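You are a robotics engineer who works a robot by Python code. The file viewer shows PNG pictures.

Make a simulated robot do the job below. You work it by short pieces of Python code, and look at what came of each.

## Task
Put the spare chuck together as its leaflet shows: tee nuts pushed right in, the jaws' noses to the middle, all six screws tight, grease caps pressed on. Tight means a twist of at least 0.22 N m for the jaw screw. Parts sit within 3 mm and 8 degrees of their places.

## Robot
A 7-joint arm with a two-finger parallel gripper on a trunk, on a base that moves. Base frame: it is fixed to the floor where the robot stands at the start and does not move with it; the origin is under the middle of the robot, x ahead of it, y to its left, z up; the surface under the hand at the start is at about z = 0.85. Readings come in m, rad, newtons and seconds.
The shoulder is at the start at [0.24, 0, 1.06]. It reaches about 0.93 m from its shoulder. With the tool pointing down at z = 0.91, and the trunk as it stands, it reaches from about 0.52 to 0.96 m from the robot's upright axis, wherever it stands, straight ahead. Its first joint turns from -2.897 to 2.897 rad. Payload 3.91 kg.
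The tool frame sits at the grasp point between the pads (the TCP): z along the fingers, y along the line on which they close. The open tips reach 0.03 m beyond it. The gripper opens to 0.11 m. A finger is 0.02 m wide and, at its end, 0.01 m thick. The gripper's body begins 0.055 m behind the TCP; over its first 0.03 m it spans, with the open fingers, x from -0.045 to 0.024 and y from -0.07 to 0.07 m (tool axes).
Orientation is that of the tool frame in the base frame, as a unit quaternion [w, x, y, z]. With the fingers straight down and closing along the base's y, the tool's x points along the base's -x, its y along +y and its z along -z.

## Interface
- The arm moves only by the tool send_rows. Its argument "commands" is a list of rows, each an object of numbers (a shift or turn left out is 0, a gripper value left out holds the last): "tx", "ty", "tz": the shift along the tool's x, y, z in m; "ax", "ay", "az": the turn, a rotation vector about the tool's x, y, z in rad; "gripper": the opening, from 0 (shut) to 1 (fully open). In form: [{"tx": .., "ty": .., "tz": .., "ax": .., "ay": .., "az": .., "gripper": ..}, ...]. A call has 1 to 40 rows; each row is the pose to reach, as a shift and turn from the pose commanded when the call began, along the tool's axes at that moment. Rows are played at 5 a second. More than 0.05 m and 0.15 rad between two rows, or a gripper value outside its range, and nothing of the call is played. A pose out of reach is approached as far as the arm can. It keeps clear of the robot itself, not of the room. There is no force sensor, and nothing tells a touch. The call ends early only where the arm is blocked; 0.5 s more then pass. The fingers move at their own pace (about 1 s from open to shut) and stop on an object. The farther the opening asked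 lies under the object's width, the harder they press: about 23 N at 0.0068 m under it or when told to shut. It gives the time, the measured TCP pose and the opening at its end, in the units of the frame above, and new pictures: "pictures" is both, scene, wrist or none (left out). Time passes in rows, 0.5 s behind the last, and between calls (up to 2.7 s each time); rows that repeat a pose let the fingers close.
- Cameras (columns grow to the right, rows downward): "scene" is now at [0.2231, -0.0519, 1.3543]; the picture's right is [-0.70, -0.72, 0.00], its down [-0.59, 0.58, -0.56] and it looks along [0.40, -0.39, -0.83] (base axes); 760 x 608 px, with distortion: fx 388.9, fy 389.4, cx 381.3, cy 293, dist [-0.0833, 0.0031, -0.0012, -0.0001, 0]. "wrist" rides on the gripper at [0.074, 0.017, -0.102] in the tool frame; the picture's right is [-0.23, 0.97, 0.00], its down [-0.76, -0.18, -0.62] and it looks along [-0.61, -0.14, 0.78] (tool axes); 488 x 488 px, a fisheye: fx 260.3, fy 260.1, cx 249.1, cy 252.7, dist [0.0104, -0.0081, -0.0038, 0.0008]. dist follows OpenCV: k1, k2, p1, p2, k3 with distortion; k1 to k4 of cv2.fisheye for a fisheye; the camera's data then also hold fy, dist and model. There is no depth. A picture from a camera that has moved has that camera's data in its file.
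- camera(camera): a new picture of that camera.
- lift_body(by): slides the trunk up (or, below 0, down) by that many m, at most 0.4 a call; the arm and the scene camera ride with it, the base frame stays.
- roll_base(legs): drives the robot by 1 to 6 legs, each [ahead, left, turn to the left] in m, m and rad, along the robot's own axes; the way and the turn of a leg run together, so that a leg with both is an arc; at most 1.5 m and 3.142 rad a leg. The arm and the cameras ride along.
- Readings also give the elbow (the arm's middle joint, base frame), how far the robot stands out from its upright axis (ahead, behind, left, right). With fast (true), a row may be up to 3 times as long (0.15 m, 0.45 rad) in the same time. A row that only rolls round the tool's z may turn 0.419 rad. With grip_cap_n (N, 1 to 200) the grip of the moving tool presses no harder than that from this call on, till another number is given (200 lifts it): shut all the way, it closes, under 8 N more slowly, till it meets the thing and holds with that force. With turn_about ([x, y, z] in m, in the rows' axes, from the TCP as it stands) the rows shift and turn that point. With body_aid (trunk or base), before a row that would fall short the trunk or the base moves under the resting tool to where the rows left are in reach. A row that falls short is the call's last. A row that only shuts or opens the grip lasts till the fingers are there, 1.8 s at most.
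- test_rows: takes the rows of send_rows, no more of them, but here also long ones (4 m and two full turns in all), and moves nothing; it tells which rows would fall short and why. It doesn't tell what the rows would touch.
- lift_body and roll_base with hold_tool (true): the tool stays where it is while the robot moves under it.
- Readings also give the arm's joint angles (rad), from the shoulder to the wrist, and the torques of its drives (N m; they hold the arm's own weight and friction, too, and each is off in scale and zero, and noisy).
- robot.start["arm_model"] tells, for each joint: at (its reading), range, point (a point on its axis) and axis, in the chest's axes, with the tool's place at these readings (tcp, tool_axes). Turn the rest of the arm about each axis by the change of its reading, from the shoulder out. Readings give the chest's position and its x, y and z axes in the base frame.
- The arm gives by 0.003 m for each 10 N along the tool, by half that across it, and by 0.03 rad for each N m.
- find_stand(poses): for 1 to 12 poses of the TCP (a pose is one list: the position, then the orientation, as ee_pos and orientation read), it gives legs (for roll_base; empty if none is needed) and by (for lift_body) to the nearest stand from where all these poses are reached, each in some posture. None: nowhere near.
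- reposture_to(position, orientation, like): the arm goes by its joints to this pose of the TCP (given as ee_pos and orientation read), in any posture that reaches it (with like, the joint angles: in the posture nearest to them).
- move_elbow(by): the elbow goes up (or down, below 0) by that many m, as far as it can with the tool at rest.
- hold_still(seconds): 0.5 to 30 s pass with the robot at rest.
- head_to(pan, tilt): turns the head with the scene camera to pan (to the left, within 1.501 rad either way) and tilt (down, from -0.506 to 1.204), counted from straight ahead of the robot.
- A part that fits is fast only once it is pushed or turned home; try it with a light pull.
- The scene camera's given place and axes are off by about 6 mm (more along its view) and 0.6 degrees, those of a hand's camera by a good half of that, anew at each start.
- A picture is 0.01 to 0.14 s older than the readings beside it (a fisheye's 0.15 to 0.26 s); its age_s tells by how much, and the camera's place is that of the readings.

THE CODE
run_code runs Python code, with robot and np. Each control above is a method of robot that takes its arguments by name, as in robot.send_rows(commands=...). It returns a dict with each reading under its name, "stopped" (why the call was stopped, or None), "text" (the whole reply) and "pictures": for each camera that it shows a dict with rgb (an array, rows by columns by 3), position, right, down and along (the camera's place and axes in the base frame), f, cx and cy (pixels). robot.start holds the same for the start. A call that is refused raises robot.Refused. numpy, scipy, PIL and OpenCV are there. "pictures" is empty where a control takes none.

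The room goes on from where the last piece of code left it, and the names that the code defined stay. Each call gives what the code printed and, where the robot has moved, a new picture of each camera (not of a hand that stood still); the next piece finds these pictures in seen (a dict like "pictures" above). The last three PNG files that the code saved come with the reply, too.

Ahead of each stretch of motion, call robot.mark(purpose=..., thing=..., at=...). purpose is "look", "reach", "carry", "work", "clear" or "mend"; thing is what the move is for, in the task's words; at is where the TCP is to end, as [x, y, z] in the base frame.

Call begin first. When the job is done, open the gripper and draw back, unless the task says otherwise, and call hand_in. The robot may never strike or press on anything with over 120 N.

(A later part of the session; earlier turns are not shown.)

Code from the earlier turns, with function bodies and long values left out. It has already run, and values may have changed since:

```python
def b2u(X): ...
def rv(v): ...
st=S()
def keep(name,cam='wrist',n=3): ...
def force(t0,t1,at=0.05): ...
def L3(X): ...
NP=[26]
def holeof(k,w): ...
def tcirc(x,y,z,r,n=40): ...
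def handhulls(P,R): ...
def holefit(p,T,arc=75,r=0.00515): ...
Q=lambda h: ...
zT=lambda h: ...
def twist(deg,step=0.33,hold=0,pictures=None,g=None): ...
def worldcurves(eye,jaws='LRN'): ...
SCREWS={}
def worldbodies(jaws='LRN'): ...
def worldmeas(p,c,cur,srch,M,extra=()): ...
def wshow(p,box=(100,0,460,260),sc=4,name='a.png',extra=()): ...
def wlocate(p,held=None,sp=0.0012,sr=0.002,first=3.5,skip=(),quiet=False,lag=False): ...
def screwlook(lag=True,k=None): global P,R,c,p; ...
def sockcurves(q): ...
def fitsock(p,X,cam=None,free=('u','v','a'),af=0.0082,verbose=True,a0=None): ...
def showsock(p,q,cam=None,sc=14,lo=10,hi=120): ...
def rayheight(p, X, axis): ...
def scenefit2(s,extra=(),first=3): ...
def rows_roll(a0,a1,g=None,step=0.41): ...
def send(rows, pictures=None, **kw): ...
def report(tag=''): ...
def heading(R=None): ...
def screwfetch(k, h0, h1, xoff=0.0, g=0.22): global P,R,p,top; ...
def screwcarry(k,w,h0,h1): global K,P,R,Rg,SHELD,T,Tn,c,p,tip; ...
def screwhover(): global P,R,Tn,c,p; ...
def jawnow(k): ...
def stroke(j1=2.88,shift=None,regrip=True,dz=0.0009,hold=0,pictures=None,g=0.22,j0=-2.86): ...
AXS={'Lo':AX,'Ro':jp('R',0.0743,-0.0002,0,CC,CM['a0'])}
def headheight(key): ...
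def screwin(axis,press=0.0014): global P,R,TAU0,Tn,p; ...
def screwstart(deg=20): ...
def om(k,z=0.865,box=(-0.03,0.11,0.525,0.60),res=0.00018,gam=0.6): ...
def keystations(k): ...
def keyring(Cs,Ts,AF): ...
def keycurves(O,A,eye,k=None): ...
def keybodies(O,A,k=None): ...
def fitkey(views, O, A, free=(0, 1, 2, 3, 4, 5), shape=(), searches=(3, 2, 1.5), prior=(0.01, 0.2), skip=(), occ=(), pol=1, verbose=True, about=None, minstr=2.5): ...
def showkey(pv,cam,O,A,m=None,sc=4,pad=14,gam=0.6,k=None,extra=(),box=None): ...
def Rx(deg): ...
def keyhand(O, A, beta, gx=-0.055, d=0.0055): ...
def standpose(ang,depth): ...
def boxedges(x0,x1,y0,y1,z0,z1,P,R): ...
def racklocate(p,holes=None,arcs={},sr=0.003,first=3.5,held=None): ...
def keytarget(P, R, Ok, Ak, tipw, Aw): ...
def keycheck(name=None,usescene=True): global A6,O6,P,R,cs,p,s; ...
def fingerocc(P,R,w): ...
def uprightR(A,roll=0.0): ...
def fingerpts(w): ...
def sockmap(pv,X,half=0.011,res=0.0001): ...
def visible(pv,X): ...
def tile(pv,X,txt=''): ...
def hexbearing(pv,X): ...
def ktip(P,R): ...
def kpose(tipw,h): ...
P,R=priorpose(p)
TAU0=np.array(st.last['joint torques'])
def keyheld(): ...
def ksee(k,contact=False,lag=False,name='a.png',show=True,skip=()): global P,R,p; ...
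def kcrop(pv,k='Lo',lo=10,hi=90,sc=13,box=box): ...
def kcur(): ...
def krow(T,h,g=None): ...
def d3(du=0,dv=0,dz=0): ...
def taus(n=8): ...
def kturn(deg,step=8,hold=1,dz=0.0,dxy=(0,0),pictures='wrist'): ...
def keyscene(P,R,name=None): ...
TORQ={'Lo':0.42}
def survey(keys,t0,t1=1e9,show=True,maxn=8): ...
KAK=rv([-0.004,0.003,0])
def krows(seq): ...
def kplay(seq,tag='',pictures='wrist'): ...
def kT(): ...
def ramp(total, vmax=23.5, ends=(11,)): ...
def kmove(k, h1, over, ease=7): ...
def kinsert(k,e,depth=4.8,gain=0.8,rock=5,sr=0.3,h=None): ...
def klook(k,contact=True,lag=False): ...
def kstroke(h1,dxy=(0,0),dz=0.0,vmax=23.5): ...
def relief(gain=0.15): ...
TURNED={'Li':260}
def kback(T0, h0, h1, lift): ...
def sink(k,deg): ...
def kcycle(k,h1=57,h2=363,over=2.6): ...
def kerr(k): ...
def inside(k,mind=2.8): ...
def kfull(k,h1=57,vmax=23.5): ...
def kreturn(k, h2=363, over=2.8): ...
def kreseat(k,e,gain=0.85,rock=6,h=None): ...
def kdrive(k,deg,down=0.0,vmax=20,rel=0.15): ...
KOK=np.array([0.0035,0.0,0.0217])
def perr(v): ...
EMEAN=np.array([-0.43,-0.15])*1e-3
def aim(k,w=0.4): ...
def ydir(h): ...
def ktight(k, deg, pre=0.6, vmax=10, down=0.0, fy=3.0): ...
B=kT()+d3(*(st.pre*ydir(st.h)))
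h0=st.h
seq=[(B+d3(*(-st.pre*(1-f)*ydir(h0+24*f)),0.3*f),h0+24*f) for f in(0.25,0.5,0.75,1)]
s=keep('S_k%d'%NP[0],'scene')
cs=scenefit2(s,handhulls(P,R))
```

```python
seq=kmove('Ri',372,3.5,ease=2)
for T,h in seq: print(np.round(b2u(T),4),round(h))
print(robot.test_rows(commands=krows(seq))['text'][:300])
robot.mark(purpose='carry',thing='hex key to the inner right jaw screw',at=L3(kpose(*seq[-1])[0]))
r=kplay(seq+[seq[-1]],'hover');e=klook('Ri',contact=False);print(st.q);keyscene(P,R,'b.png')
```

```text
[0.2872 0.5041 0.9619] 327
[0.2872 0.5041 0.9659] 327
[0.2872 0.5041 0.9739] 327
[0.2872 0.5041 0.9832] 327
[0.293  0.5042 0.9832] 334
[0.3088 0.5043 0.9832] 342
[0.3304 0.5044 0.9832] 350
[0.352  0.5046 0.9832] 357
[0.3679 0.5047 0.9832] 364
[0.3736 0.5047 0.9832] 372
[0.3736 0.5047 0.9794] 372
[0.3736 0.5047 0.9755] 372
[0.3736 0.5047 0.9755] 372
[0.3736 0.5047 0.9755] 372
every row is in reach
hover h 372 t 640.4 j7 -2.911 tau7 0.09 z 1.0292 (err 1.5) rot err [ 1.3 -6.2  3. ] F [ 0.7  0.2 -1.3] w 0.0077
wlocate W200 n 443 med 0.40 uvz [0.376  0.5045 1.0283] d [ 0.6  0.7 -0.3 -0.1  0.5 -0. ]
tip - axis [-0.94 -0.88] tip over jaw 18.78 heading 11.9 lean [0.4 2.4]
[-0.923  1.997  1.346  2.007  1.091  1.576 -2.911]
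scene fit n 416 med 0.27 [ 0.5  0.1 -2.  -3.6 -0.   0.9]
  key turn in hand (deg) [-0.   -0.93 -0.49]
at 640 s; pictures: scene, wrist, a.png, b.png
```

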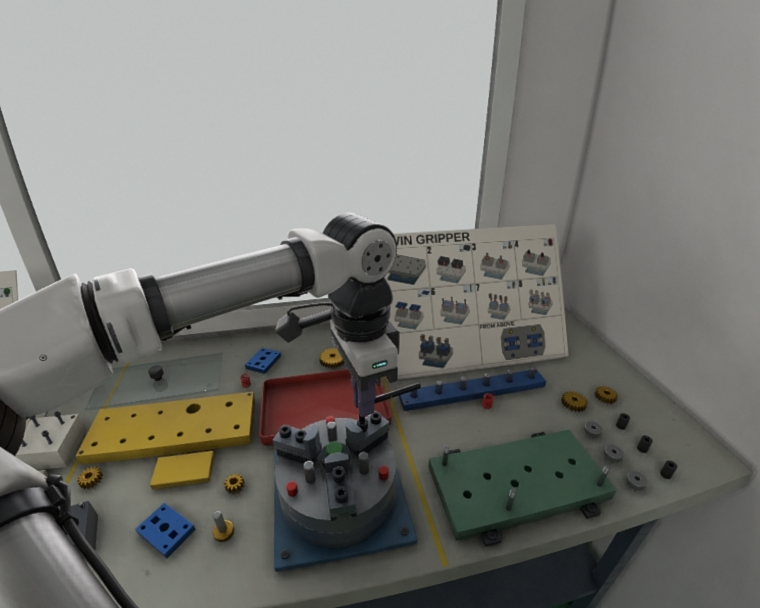

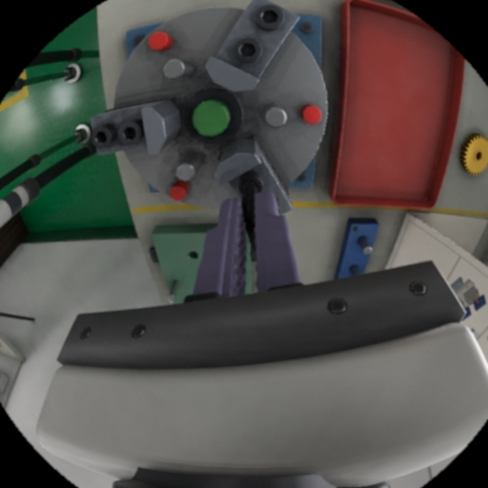

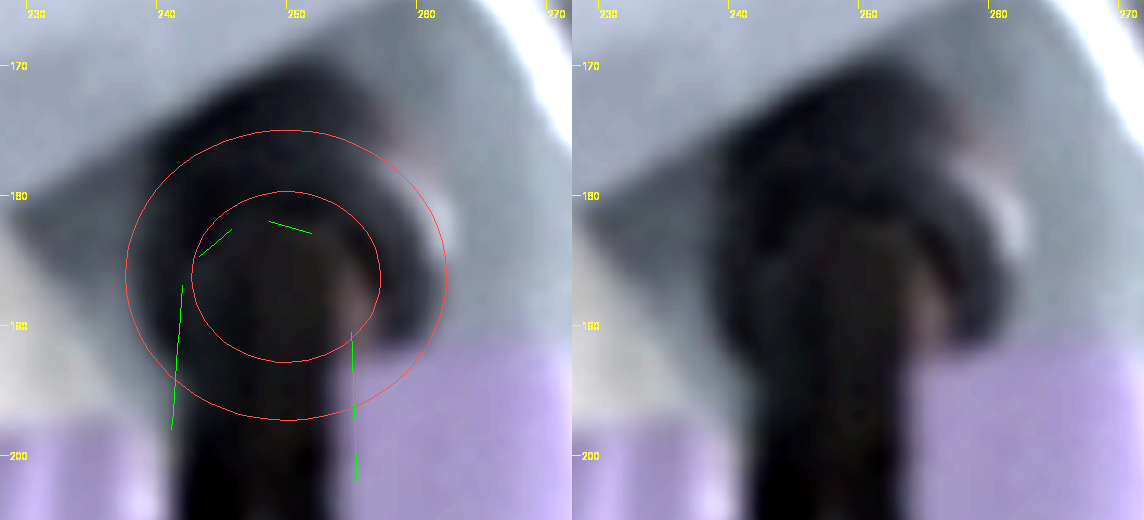

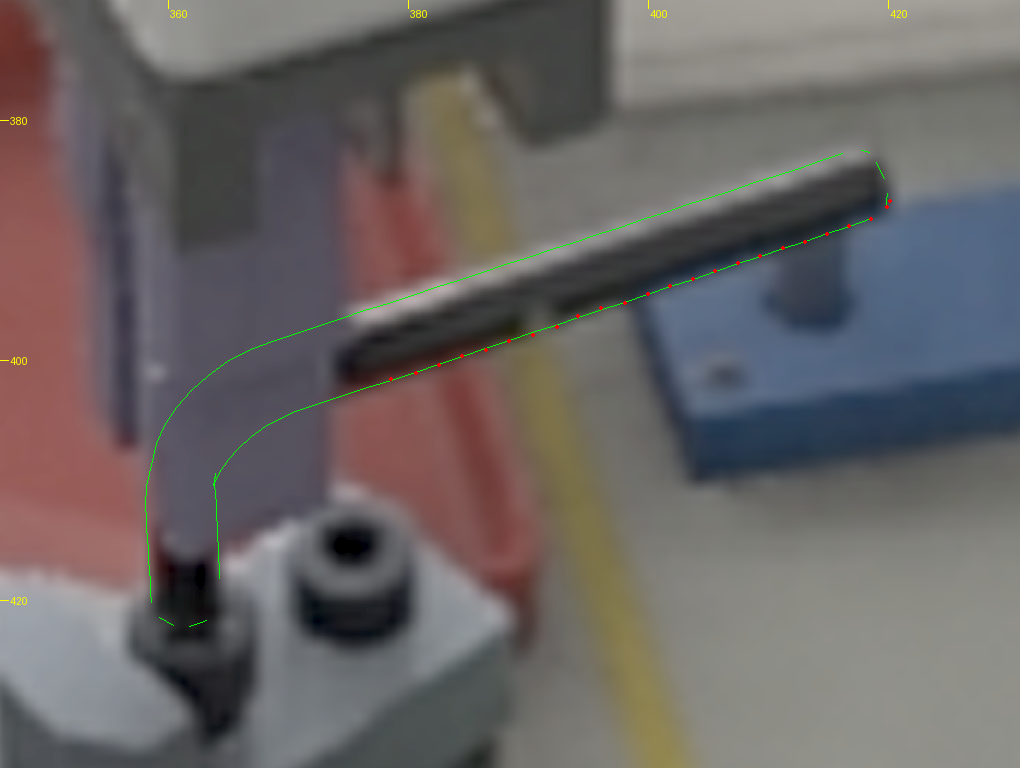

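```python
def settip(x,y):
    global KOK,KAK
    KAK=rv([-y*1e-3/0.0305,(x-3.4)*1e-3/0.0305,0]);KOK=np.array([0.0034,0,0.0217]);print('tip',np.round(ktip(np.zeros(3),np.eye(3))*1e3,2))
settip(3.0,0.5);print(kerr('Ri')*1e3)
robot.mark(purpose='work',thing='inner right jaw screw: run down and tighten with the hex key',at=L3(st.p-[0,0,0.0135]))
r=kinsert('Ri',aim('Ri',0.5),gain=1.0,depth=5.0,sr=0.4,rock=4,h=370);e=klook('Ri');inside('Ri')
```

```text
tip [ 3.    0.5  52.19]
[-0.4356 -0.3884]
aim shift [0.18 0.02]
insert h 370 t 642.5 j7 -2.889 tau7 0.12 z 1.0202 (err 1.5) rot err [-1.7 -1.  -1.4] F [ 0.5 -0.8  1.9] w 0.0077
wlocate W201 n 441 med 0.42 uvz [0.3765 0.5051 1.0206] d [ 0.8  1.4  0.2  0.6  1.3 -0.4]
tip - axis [-0.14  0.4 ] tip over jaw 11.15 heading 10.1 lean [10.4 19. ]
depth 3.6 OK
at 643 s; pictures: scene, wrist, a.png
```

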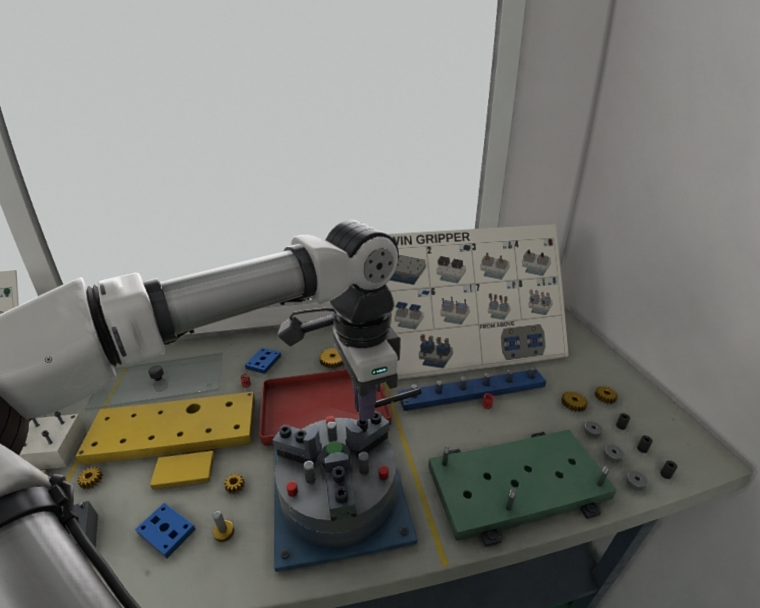

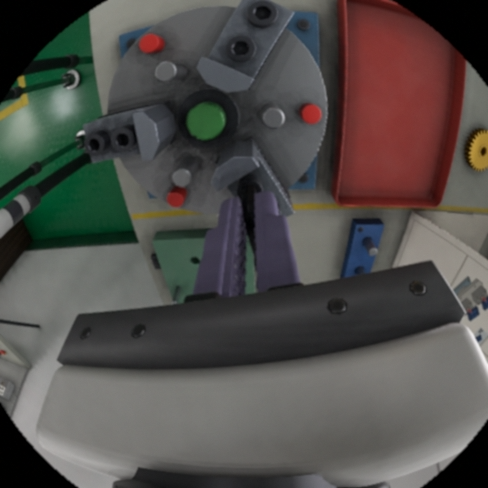

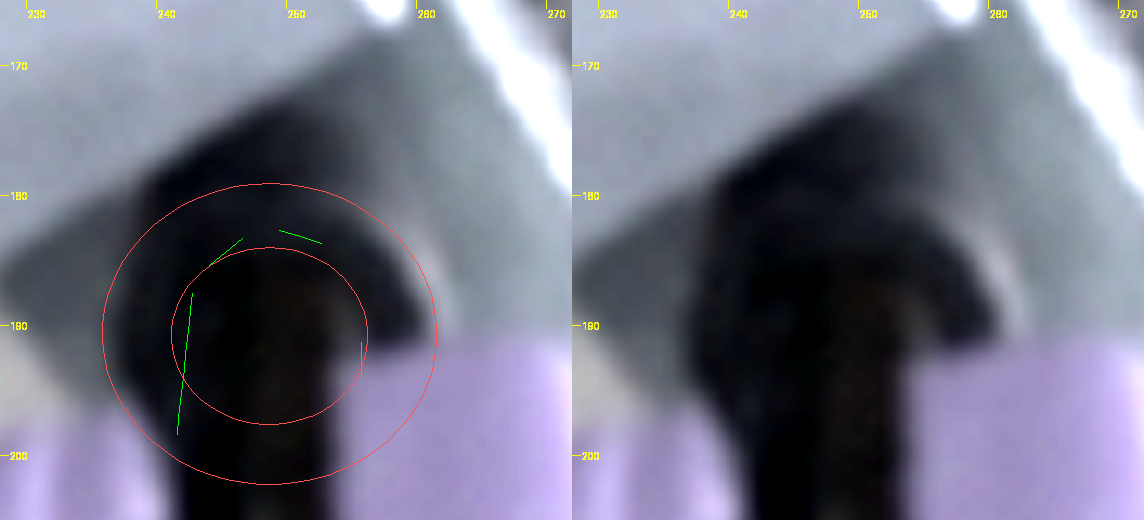

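```python
PITCH=1.26
r=kcycle('Ri',48,354,over=3.0);e=klook('Ri',contact=False);print(st.q)
```

```text
cycle h 354 t 649.6 j7 -2.611 tau7 0.14 z 1.0245 (err 0.2) rot err [-1.4  3.7  1.4] F [ 0.3 -0.  -0. ] w 0.0077
turned 316 head top 13.69
wlocate W202 n 453 med 0.41 uvz [0.3762 0.5035 1.0247] d [ 1.1  1.1 -0.3  0.7 -0.7  1.2]
tip - axis [-0.55 -0.31] tip over jaw 15.26 heading 354.0 lean [12.2 16.3]
[-0.916  1.986  1.346  2.014  1.105  1.585 -2.611]
at 650 s; pictures: scene, wrist, a.png
```

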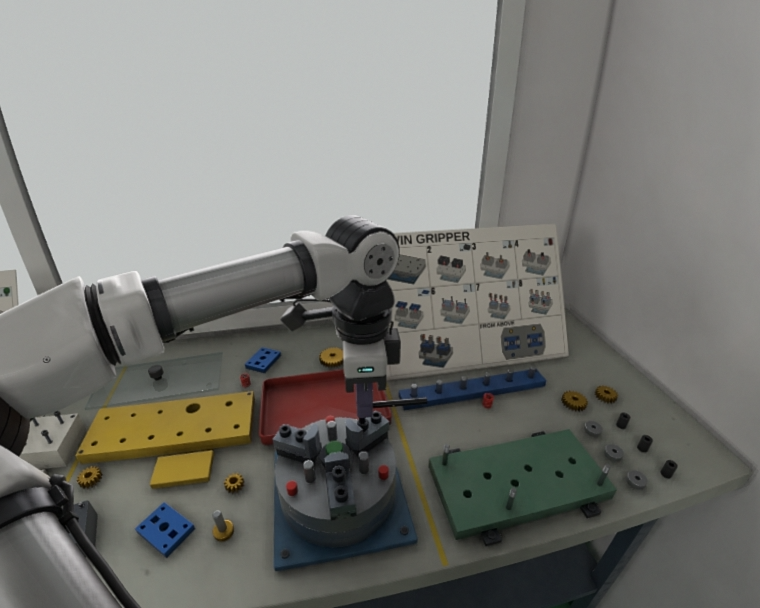

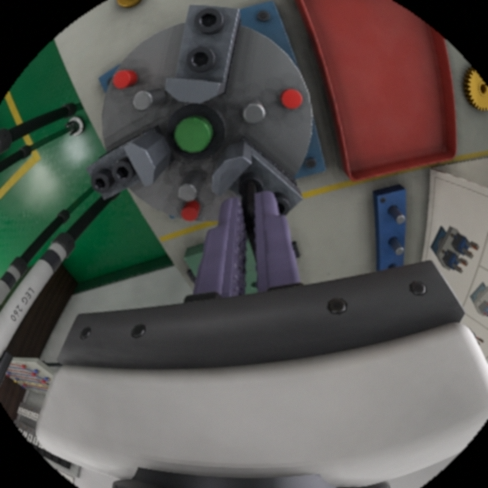

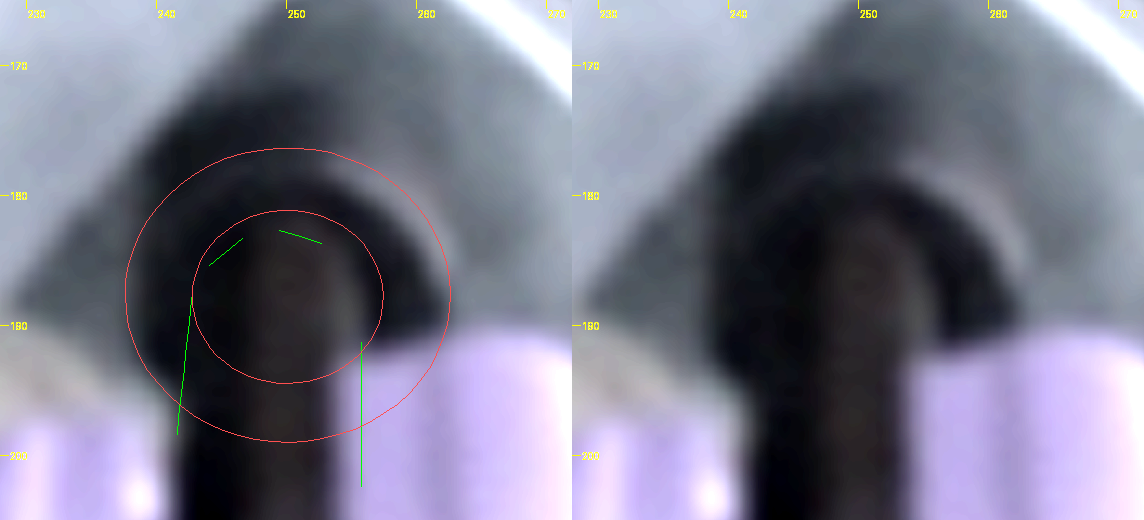

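```python
def again(k,h1,h2,cycle=True):
    global e
    r=kinsert(k,aim(k,0.45),gain=1.0,depth=5.2,sr=0.4);e=klook(k);print('   err',np.round(b2u(ktip(P,R)-kT())*1e3,2))
    if not inside(k): return False
    if cycle: r=kcycle(k,h1,h2,over=3.3);e=klook(k,contact=False);print('   err',np.round(b2u(ktip(P,R)-kT())*1e3,2))
    return True
EMEAN=np.array([-0.2,0.15])*1e-3
again('Ri',48,354)
```

```text
aim shift [-0.06 -0.16]
insert h 354 t 651.5 j7 -2.639 tau7 0.10 z 1.0196 (err 2.1) rot err [-7.9 -7.3 -0.4] F [ 3.4  0.8 -0.4] w 0.0077
wlocate W203 n 441 med 0.44 uvz [0.3765 0.5037 1.0192] d [ 0.8  0.9  0.  -0.   0.1  0.6]
tip - axis [0.39 0.11] tip over jaw 9.67 heading 354.1 lean [22.9 21.4]
   err [-0.31 -0.12  1.65]
depth 4.0 OK
cycle h 354 t 658.6 j7 -2.621 tau7 0.14 z 1.0256 (err 1.9) rot err [-2.6  1.1  4. ] F [ 0.6  0.3 -0.3] w 0.0077
turned 616.0 head top 12.64
wlocate W204 n 457 med 0.40 uvz [0.3777 0.5045 1.0242] d [ 0.5 -0.4 -0.7 -0.6  0.  -1.3]
tip - axis [1.08 0.66] tip over jaw 14.72 heading 353.8 lean [14.8 17. ]
   err [-0.13  0.31  0.44]
at 659 s; pictures: scene, wrist, a.png
```

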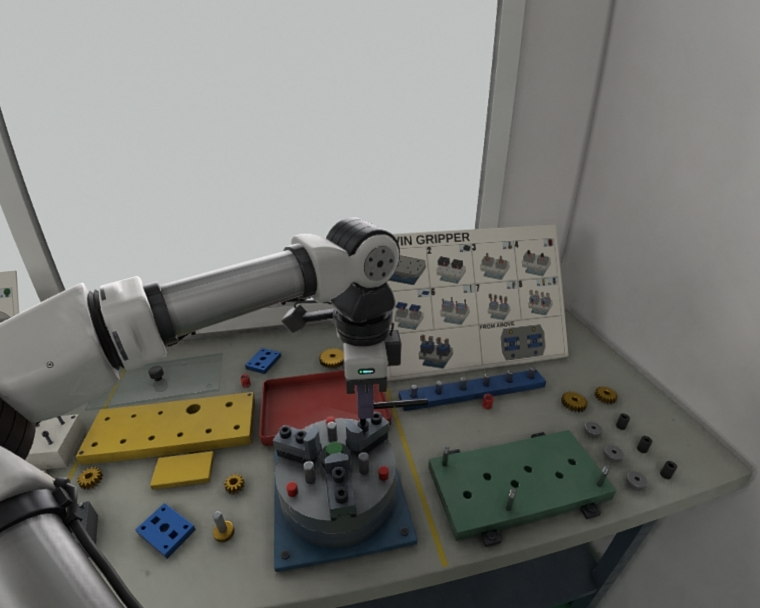

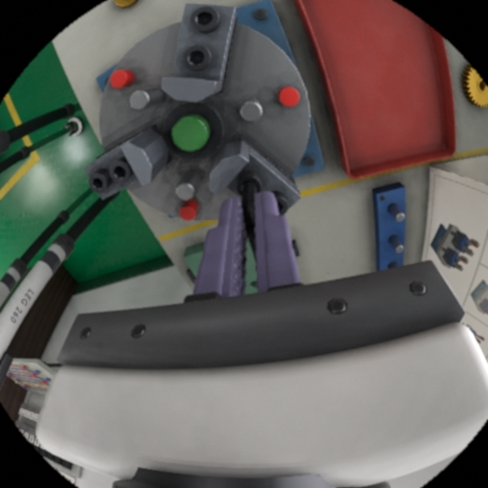

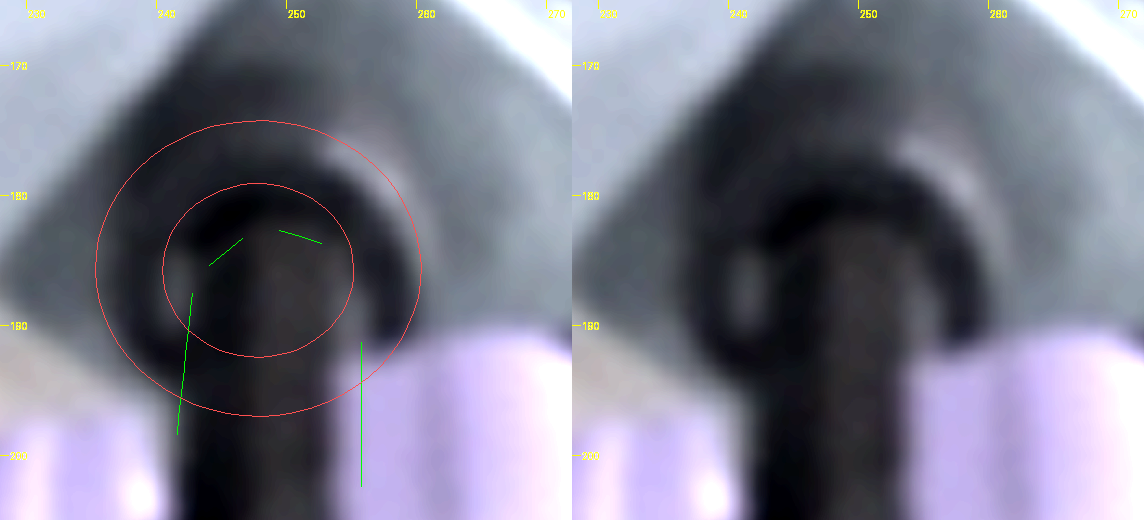

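```python
AXS['Ri']=AXS['Ri']+d3(0.35,0.15);sink('Ri',0);EMEAN=np.array([-0.45,0.1])*1e-3
again('Ri',48,354)
```

```text
aim shift [-0.55 -0.4 ]
insert h 354 t 660.5 j7 -2.628 tau7 0.10 z 1.0180 (err 1.5) rot err [0. 0. 4.] F [0.6 0.8 0.7] w 0.0077
wlocate W205 n 446 med 0.40 uvz [0.3773 0.5039 1.0174] d [ 1.2  0.5 -0.1 -0.3 -0.4  0.3]
tip - axis [ 0.3  -0.04] tip over jaw 7.93 heading 353.7 lean [13.6 16.6]
   err [-0.    0.15  0.93]
depth 4.7 OK
cycle h 354 t 667.6 j7 -2.637 tau7 0.12 z 1.0243 (err 0.9) rot err [-2.6  1.1  1.4] F [ 0.5  0.5 -0.1] w 0.0077
turned 916.0 head top 11.59
wlocate W206 n 455 med 0.43 uvz [0.377  0.5042 1.0238] d [ 0.3  0.1 -0.1  0.2 -0.7  0.9]
tip - axis [0.02 0.21] tip over jaw 14.35 heading 354.0 lean [13.9 16.9]
   err [-0.38  0.28  0.41]
at 668 s; pictures: scene, wrist, a.png
```

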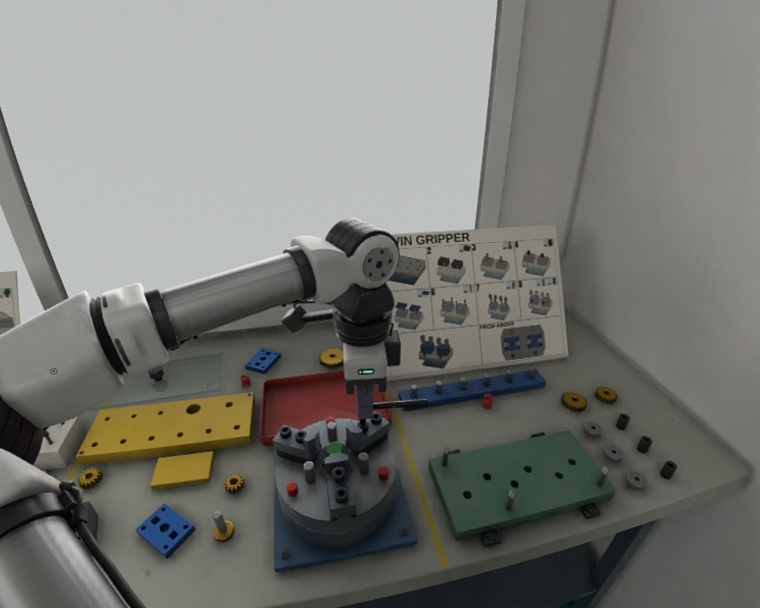

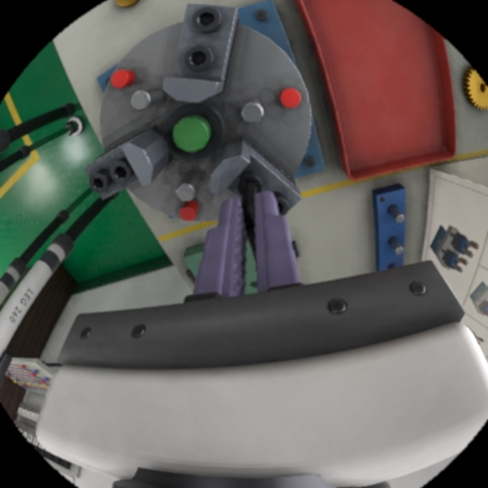

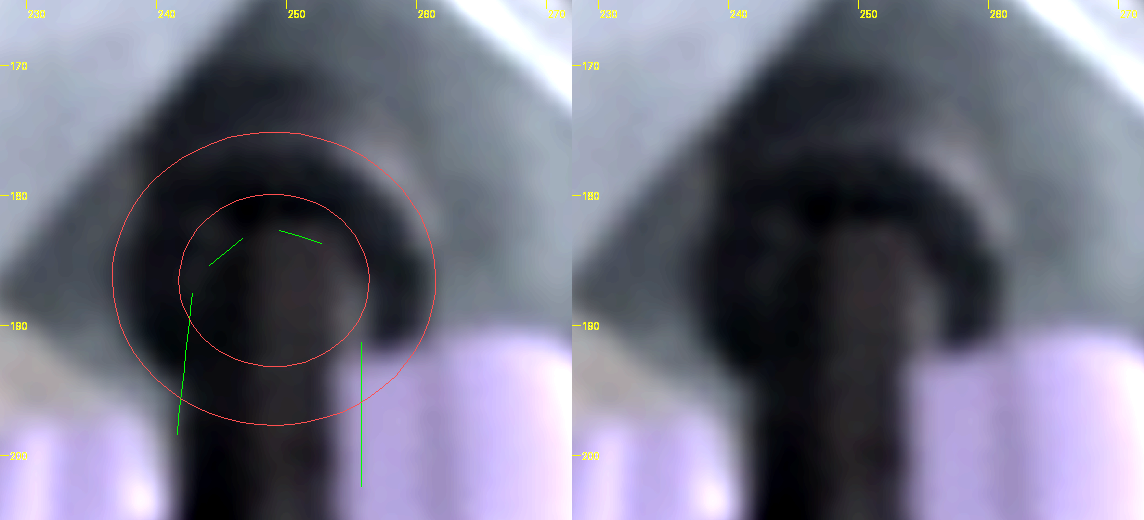

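```python
AXS['Ri']=AXS['Ri']+d3(0.15,0);sink('Ri',0);EMEAN=np.array([-0.35,0.15])*1e-3
if again('Ri',48,354,cycle=False):
    r=kfull('Ri',48);e=klook('Ri',lag=True)
```

```text
aim shift [ 0.12 -0.14]
insert h 354 t 669.5 j7 -2.637 tau7 0.08 z 1.0164 (err 0.9) rot err [-1.1 -2.6 -2.3] F [3.5 0.9 0.3] w 0.0077
wlocate W207 n 442 med 0.43 uvz [0.3768 0.5041 1.0163] d [ 0.4  0.8  0.5 -0.1 -0.  -0.3]
tip - axis [-0.09  0.  ] tip over jaw 6.82 heading 354.1 lean [18.4 15. ]
   err [-0.45  0.21  0.84]
depth 4.8 OK
stroke h 48 t 673.0 j7 2.646 tau7 0.08 z 1.0154 (err 1.0) rot err [-5.6 -0.3  1.7] F [0.1 2.7 1.1] w 0.0077
turned 1216.0 head top 10.54
  lag roll 0.5 deg
wlocate W208 n 398 med 0.42 uvz [0.3766 0.5062 1.0152] d [ 1.1  1.  -0.2 -0.7  1.2  2.8]
tip - axis [ 0.02 -0.38] tip over jaw 5.76 heading 48.6 lean [-5.5 24.8]
at 673 s; pictures: scene, wrist, a.png
```

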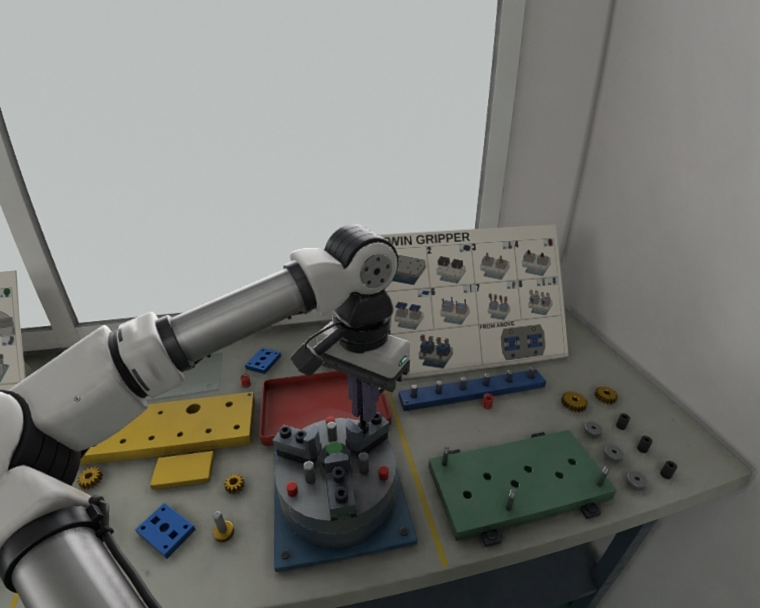

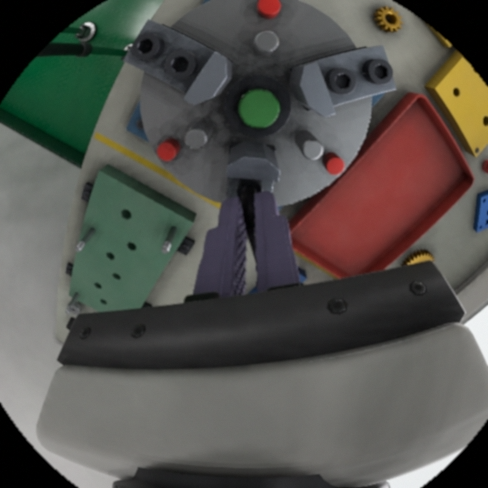

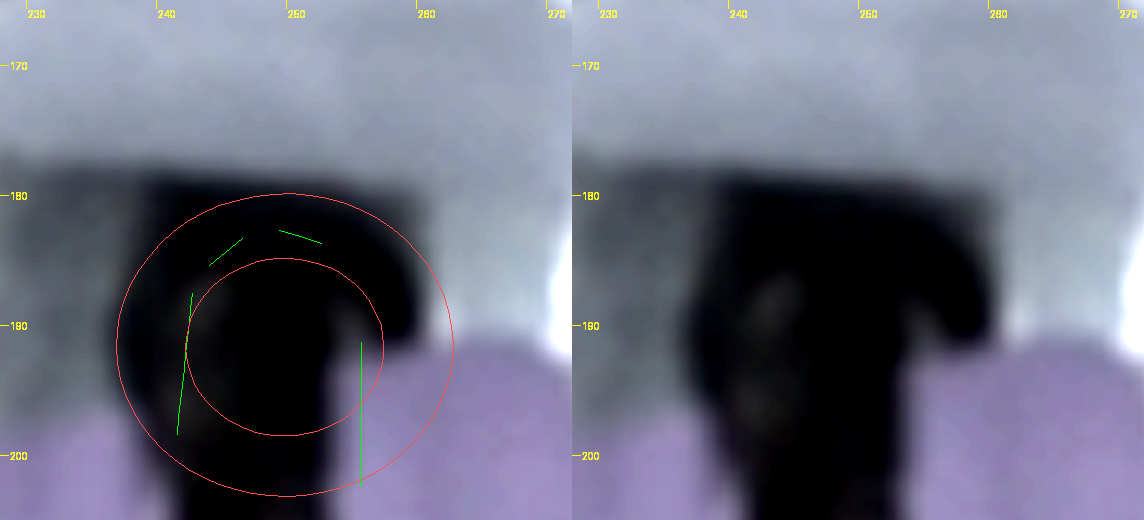

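```python
AXS['Ri']=AXS['Ri']+d3(0.3,-0.15);sink('Ri',0)
r=kreturn('Ri',354,over=3.2);e=klook('Ri',contact=False);print('   err',np.round(b2u(ktip(P,R)-kT())*1e3,2))
```

```text
back h 354 t 677.3 j7 -2.616 tau7 0.09 z 1.0231 (err 0.5) rot err [-2.6  1.1  5.9] F [ 1.   0.2 -0.6] w 0.0077
wlocate W209 n 449 med 0.41 uvz [0.377  0.504  1.0237] d [ 0.4  0.8  0.7 -1.2  0.8 -0.8]
tip - axis [-0.28  0.22] tip over jaw 14.20 heading 353.8 lean [16.2 16.5]
   err [-0.87 -0.13  1.08]
at 677 s; pictures: scene, wrist, a.png
```

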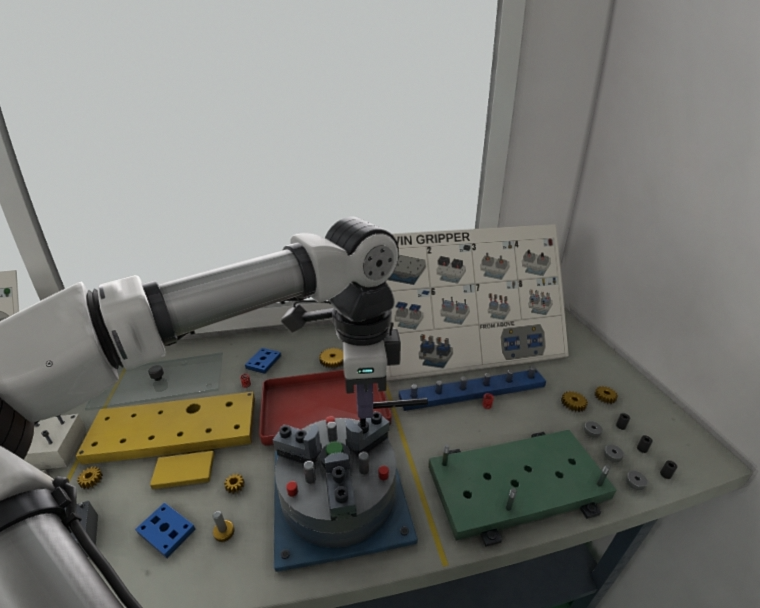

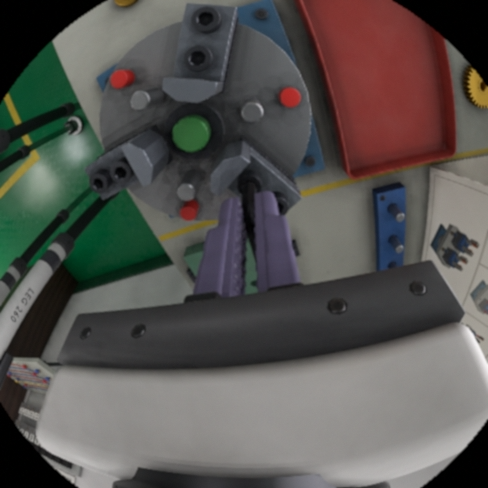

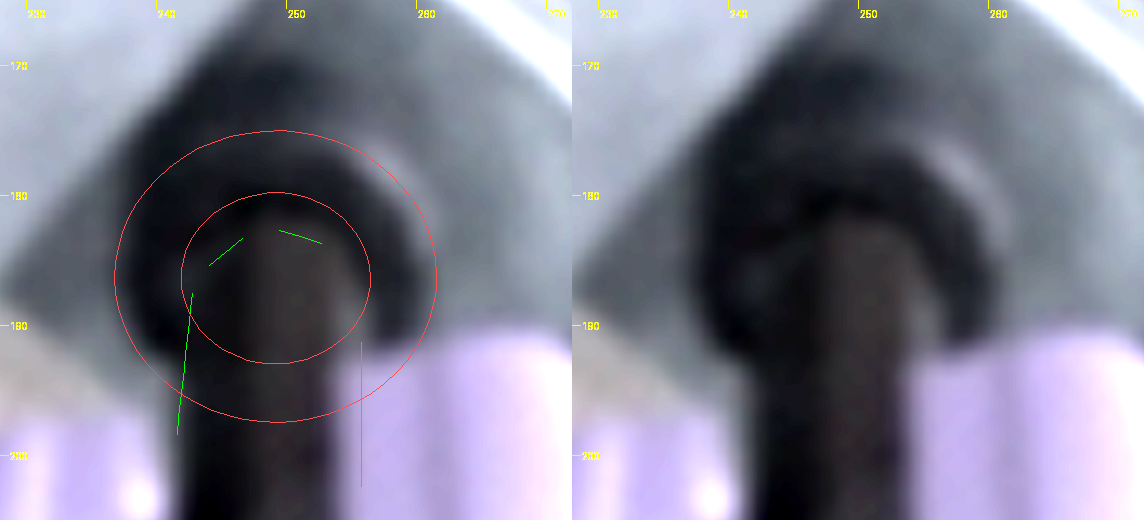

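```python
AXS['Ri']=AXS['Ri']+d3(0,-0.3);sink('Ri',0)
if again('Ri',48,354,cycle=False):
    dep=(SCREWS['Ri'][2]-ktip(P,R)[2])*1e3
    r=kdrive('Ri',195,down=float(np.clip(5.0-dep,-0.5,0.9)));e=klook('Ri',lag=True)
```

```text
aim shift [-0.01 -0.67]
insert h 354 t 679.3 j7 -2.625 tau7 0.09 z 1.0149 (err 1.2) rot err [-6.  -6.6  1.4] F [1.1 2.6 2.7] w 0.0077
wlocate W210 n 445 med 0.40 uvz [0.3769 0.5035 1.0159] d [-0.   1.1  0.5 -0.4 -0.4  1.3]
tip - axis [-0.13  0.21] tip over jaw 6.45 heading 354.1 lean [21.8 21. ]
   err [-0.72  0.24  2.19]
depth 4.1 OK
drive h 159 t 682.0 j7 0.728 tau7 0.29 z 1.0153 (err 3.0) rot err [-2.5 -6.8 -0.2] F [-4.5 -2.4  3.1] w 0.0077
turned 1411.0
  lag roll 1.5 deg
wlocate W211 n 295 med 0.41 uvz [0.3723 0.5061 1.0147] d [-0.3 -0.5 -0.5 -1.2 -0.  -8. ]
tip - axis [0.2  0.18] tip over jaw 5.18 heading 160.1 lean [-24.4 -11. ]
at 682 s; pictures: scene, wrist, a.png
```

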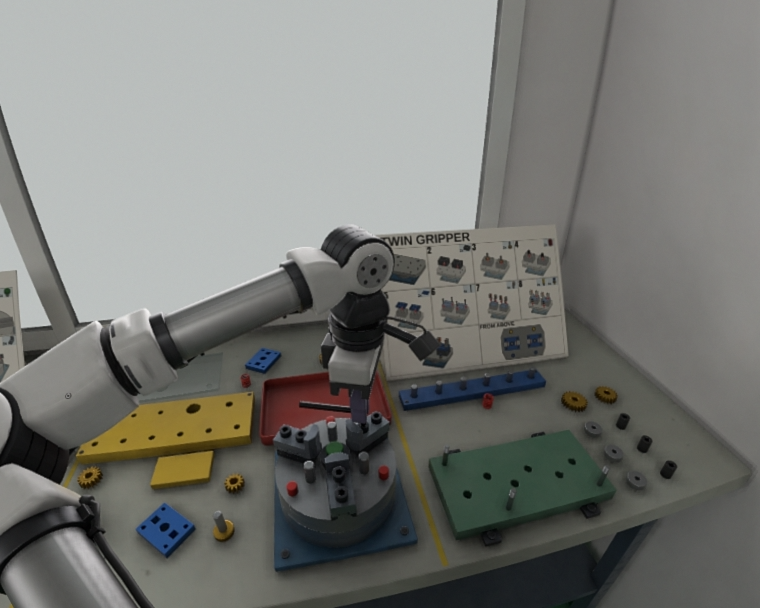

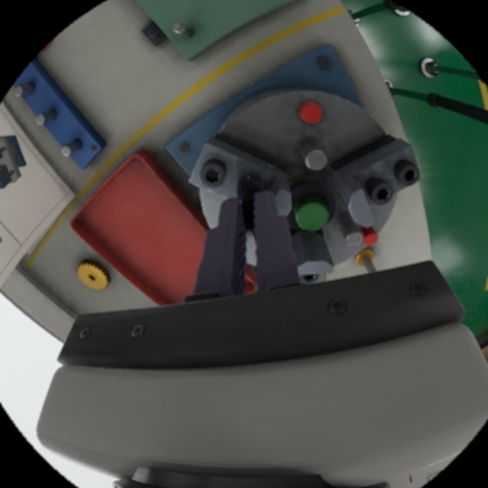

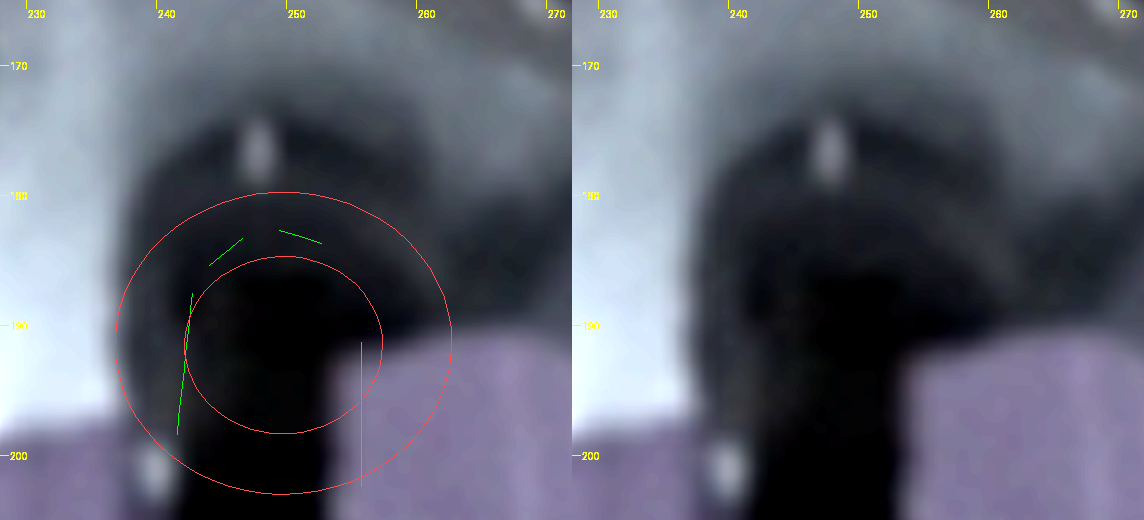

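```python
st.pre=0.6
r=ktight('Ri',35,pre=0.6,down=-0.3);e=klook('Ri')
```

```text
tight h 124 t 683.6 j7 1.333 tau7 0.31 z 1.0142 (err 1.6) rot err [ 3.7 -4.3 -2.5] F [-3.4  0.7  3.4] w 0.0078
   Fy 2.4 torque over idle 0.21
wlocate W212 n 382 med 0.39 uvz [0.3728 0.5069 1.0149] d [-0.5 -1.2  0.3 -0.8 -0.2  2. ]
tip - axis [-0.34  0.  ] tip over jaw 5.38 heading 124.3 lean [-20.1   8. ]
at 684 s; pictures: scene, wrist, a.png
```

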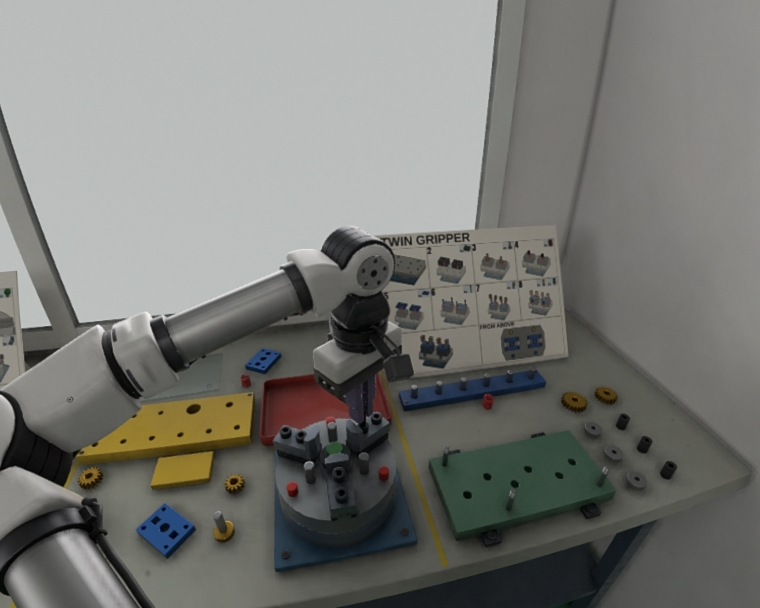

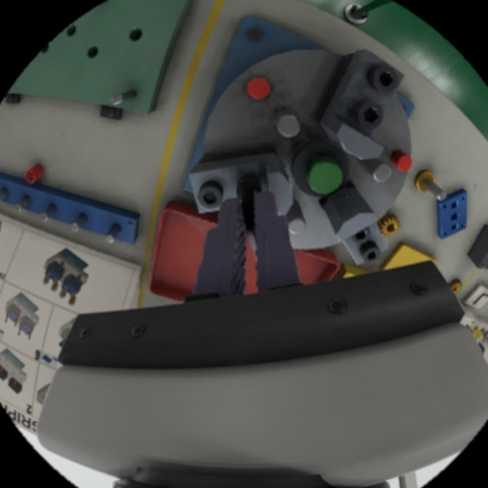

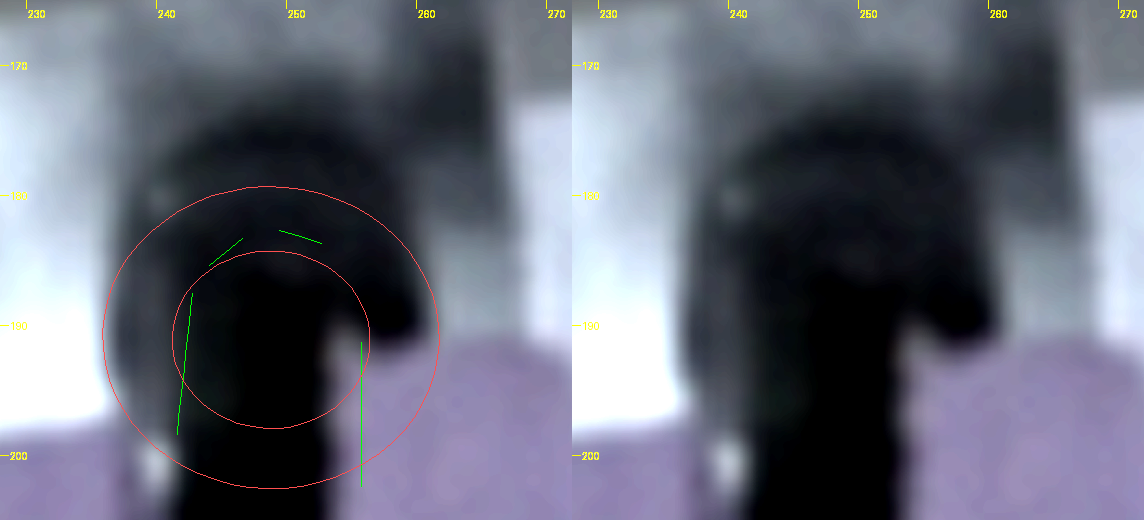

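```python
r=ktight('Ri',28,pre=0.7,down=-0.2,fy=4.0);e=klook('Ri')
```

```text
tight h 96 t 684.8 j7 1.812 tau7 0.41 z 1.0147 (err 1.9) rot err [ -0.6  -8.2 -11.5] F [-4.2  0.6  3.6] w 0.0079
   Fy 4.1 torque over idle 0.31
wlocate W213 n 417 med 0.49 uvz [0.3737 0.5071 1.0146] d [ 0.   0.  -0.4 -1.6 -0.1  5.3]
tip - axis [-0.86  0.08] tip over jaw 5.06 heading 97.0 lean [-17.5  19.9]
at 685 s; pictures: scene, wrist, a.png
```

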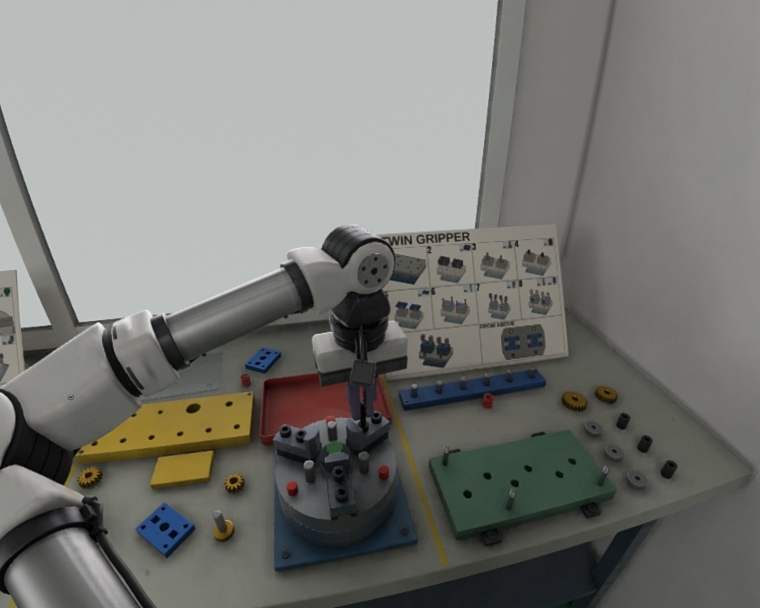

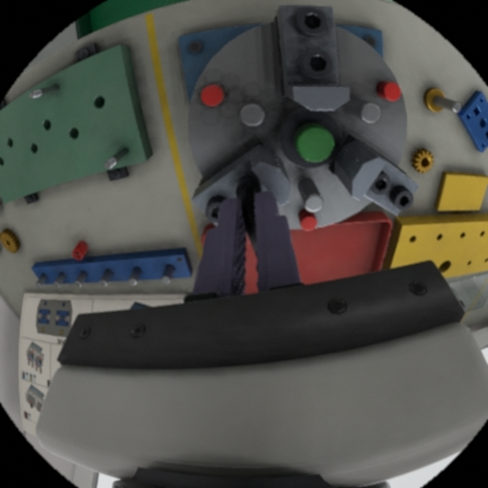

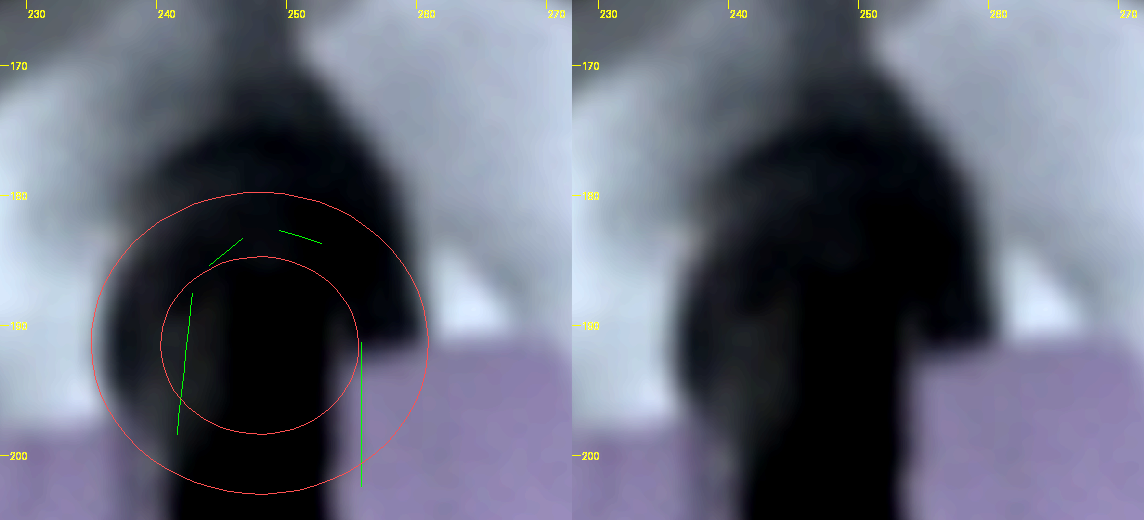

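```python
r=ktight('Ri',10,pre=0.8,vmax=5,fy=4.5);e=klook('Ri');TORQ['Ri']=r['joint torques'][6]
o=survey(['Ro','Ni','No'],680)
```

```text
tight h 86 t 685.7 j7 2.004 tau7 0.45 z 1.0146 (err 1.8) rot err [ 1.3 -7.1 -5. ] F [-4.4  0.3  4.7] w 0.0079
   Fy 4.4 torque over idle 0.35
wlocate W214 n 399 med 0.50 uvz [0.3738 0.5071 1.0147] d [ 0.3  0.6  0.3 -1.  -0.3  5.6]
tip - axis [-1.18  0.16] tip over jaw 5.17 heading 86.7 lean [-13.9  22.3]
  Ro W211 corner 24 amp 1.9 AF 8.0 [1.  0.5] view [ 0.26 -0.34]
Ro corner 24 mean amp 1.9
  Ni W211 corner 14 amp 2.1 AF 7.6 [0.6 0.1] view [0.72 0.26]
  Ni W212 corner 12 amp 2.7 AF 7.8 [-0.1  0.1] view [0.48 0.07]
  Ni W213 corner 12 amp 1.7 AF 7.9 [0.  0.1] view [0.25 0.04]
  Ni W214 corner 13 amp 1.1 AF 8.2 [-0.3  0.3] view [0.16 0.05]
Ni corner 12 mean amp 1.9
  No W211 corner 21 amp 1.0 AF 7.5 [ 0.8 -0. ] view [0.69 0.42]
  No W212 corner 18 amp 2.2 AF 7.9 [-0.  -0.1] view [0.46 0.23]
  No W213 corner 20 amp 1.9 AF 7.9 [-0.   0.1] view [0.24 0.2 ]
No corner 19 mean amp 1.7
at 686 s; pictures: scene, wrist, a.png, b.png
```

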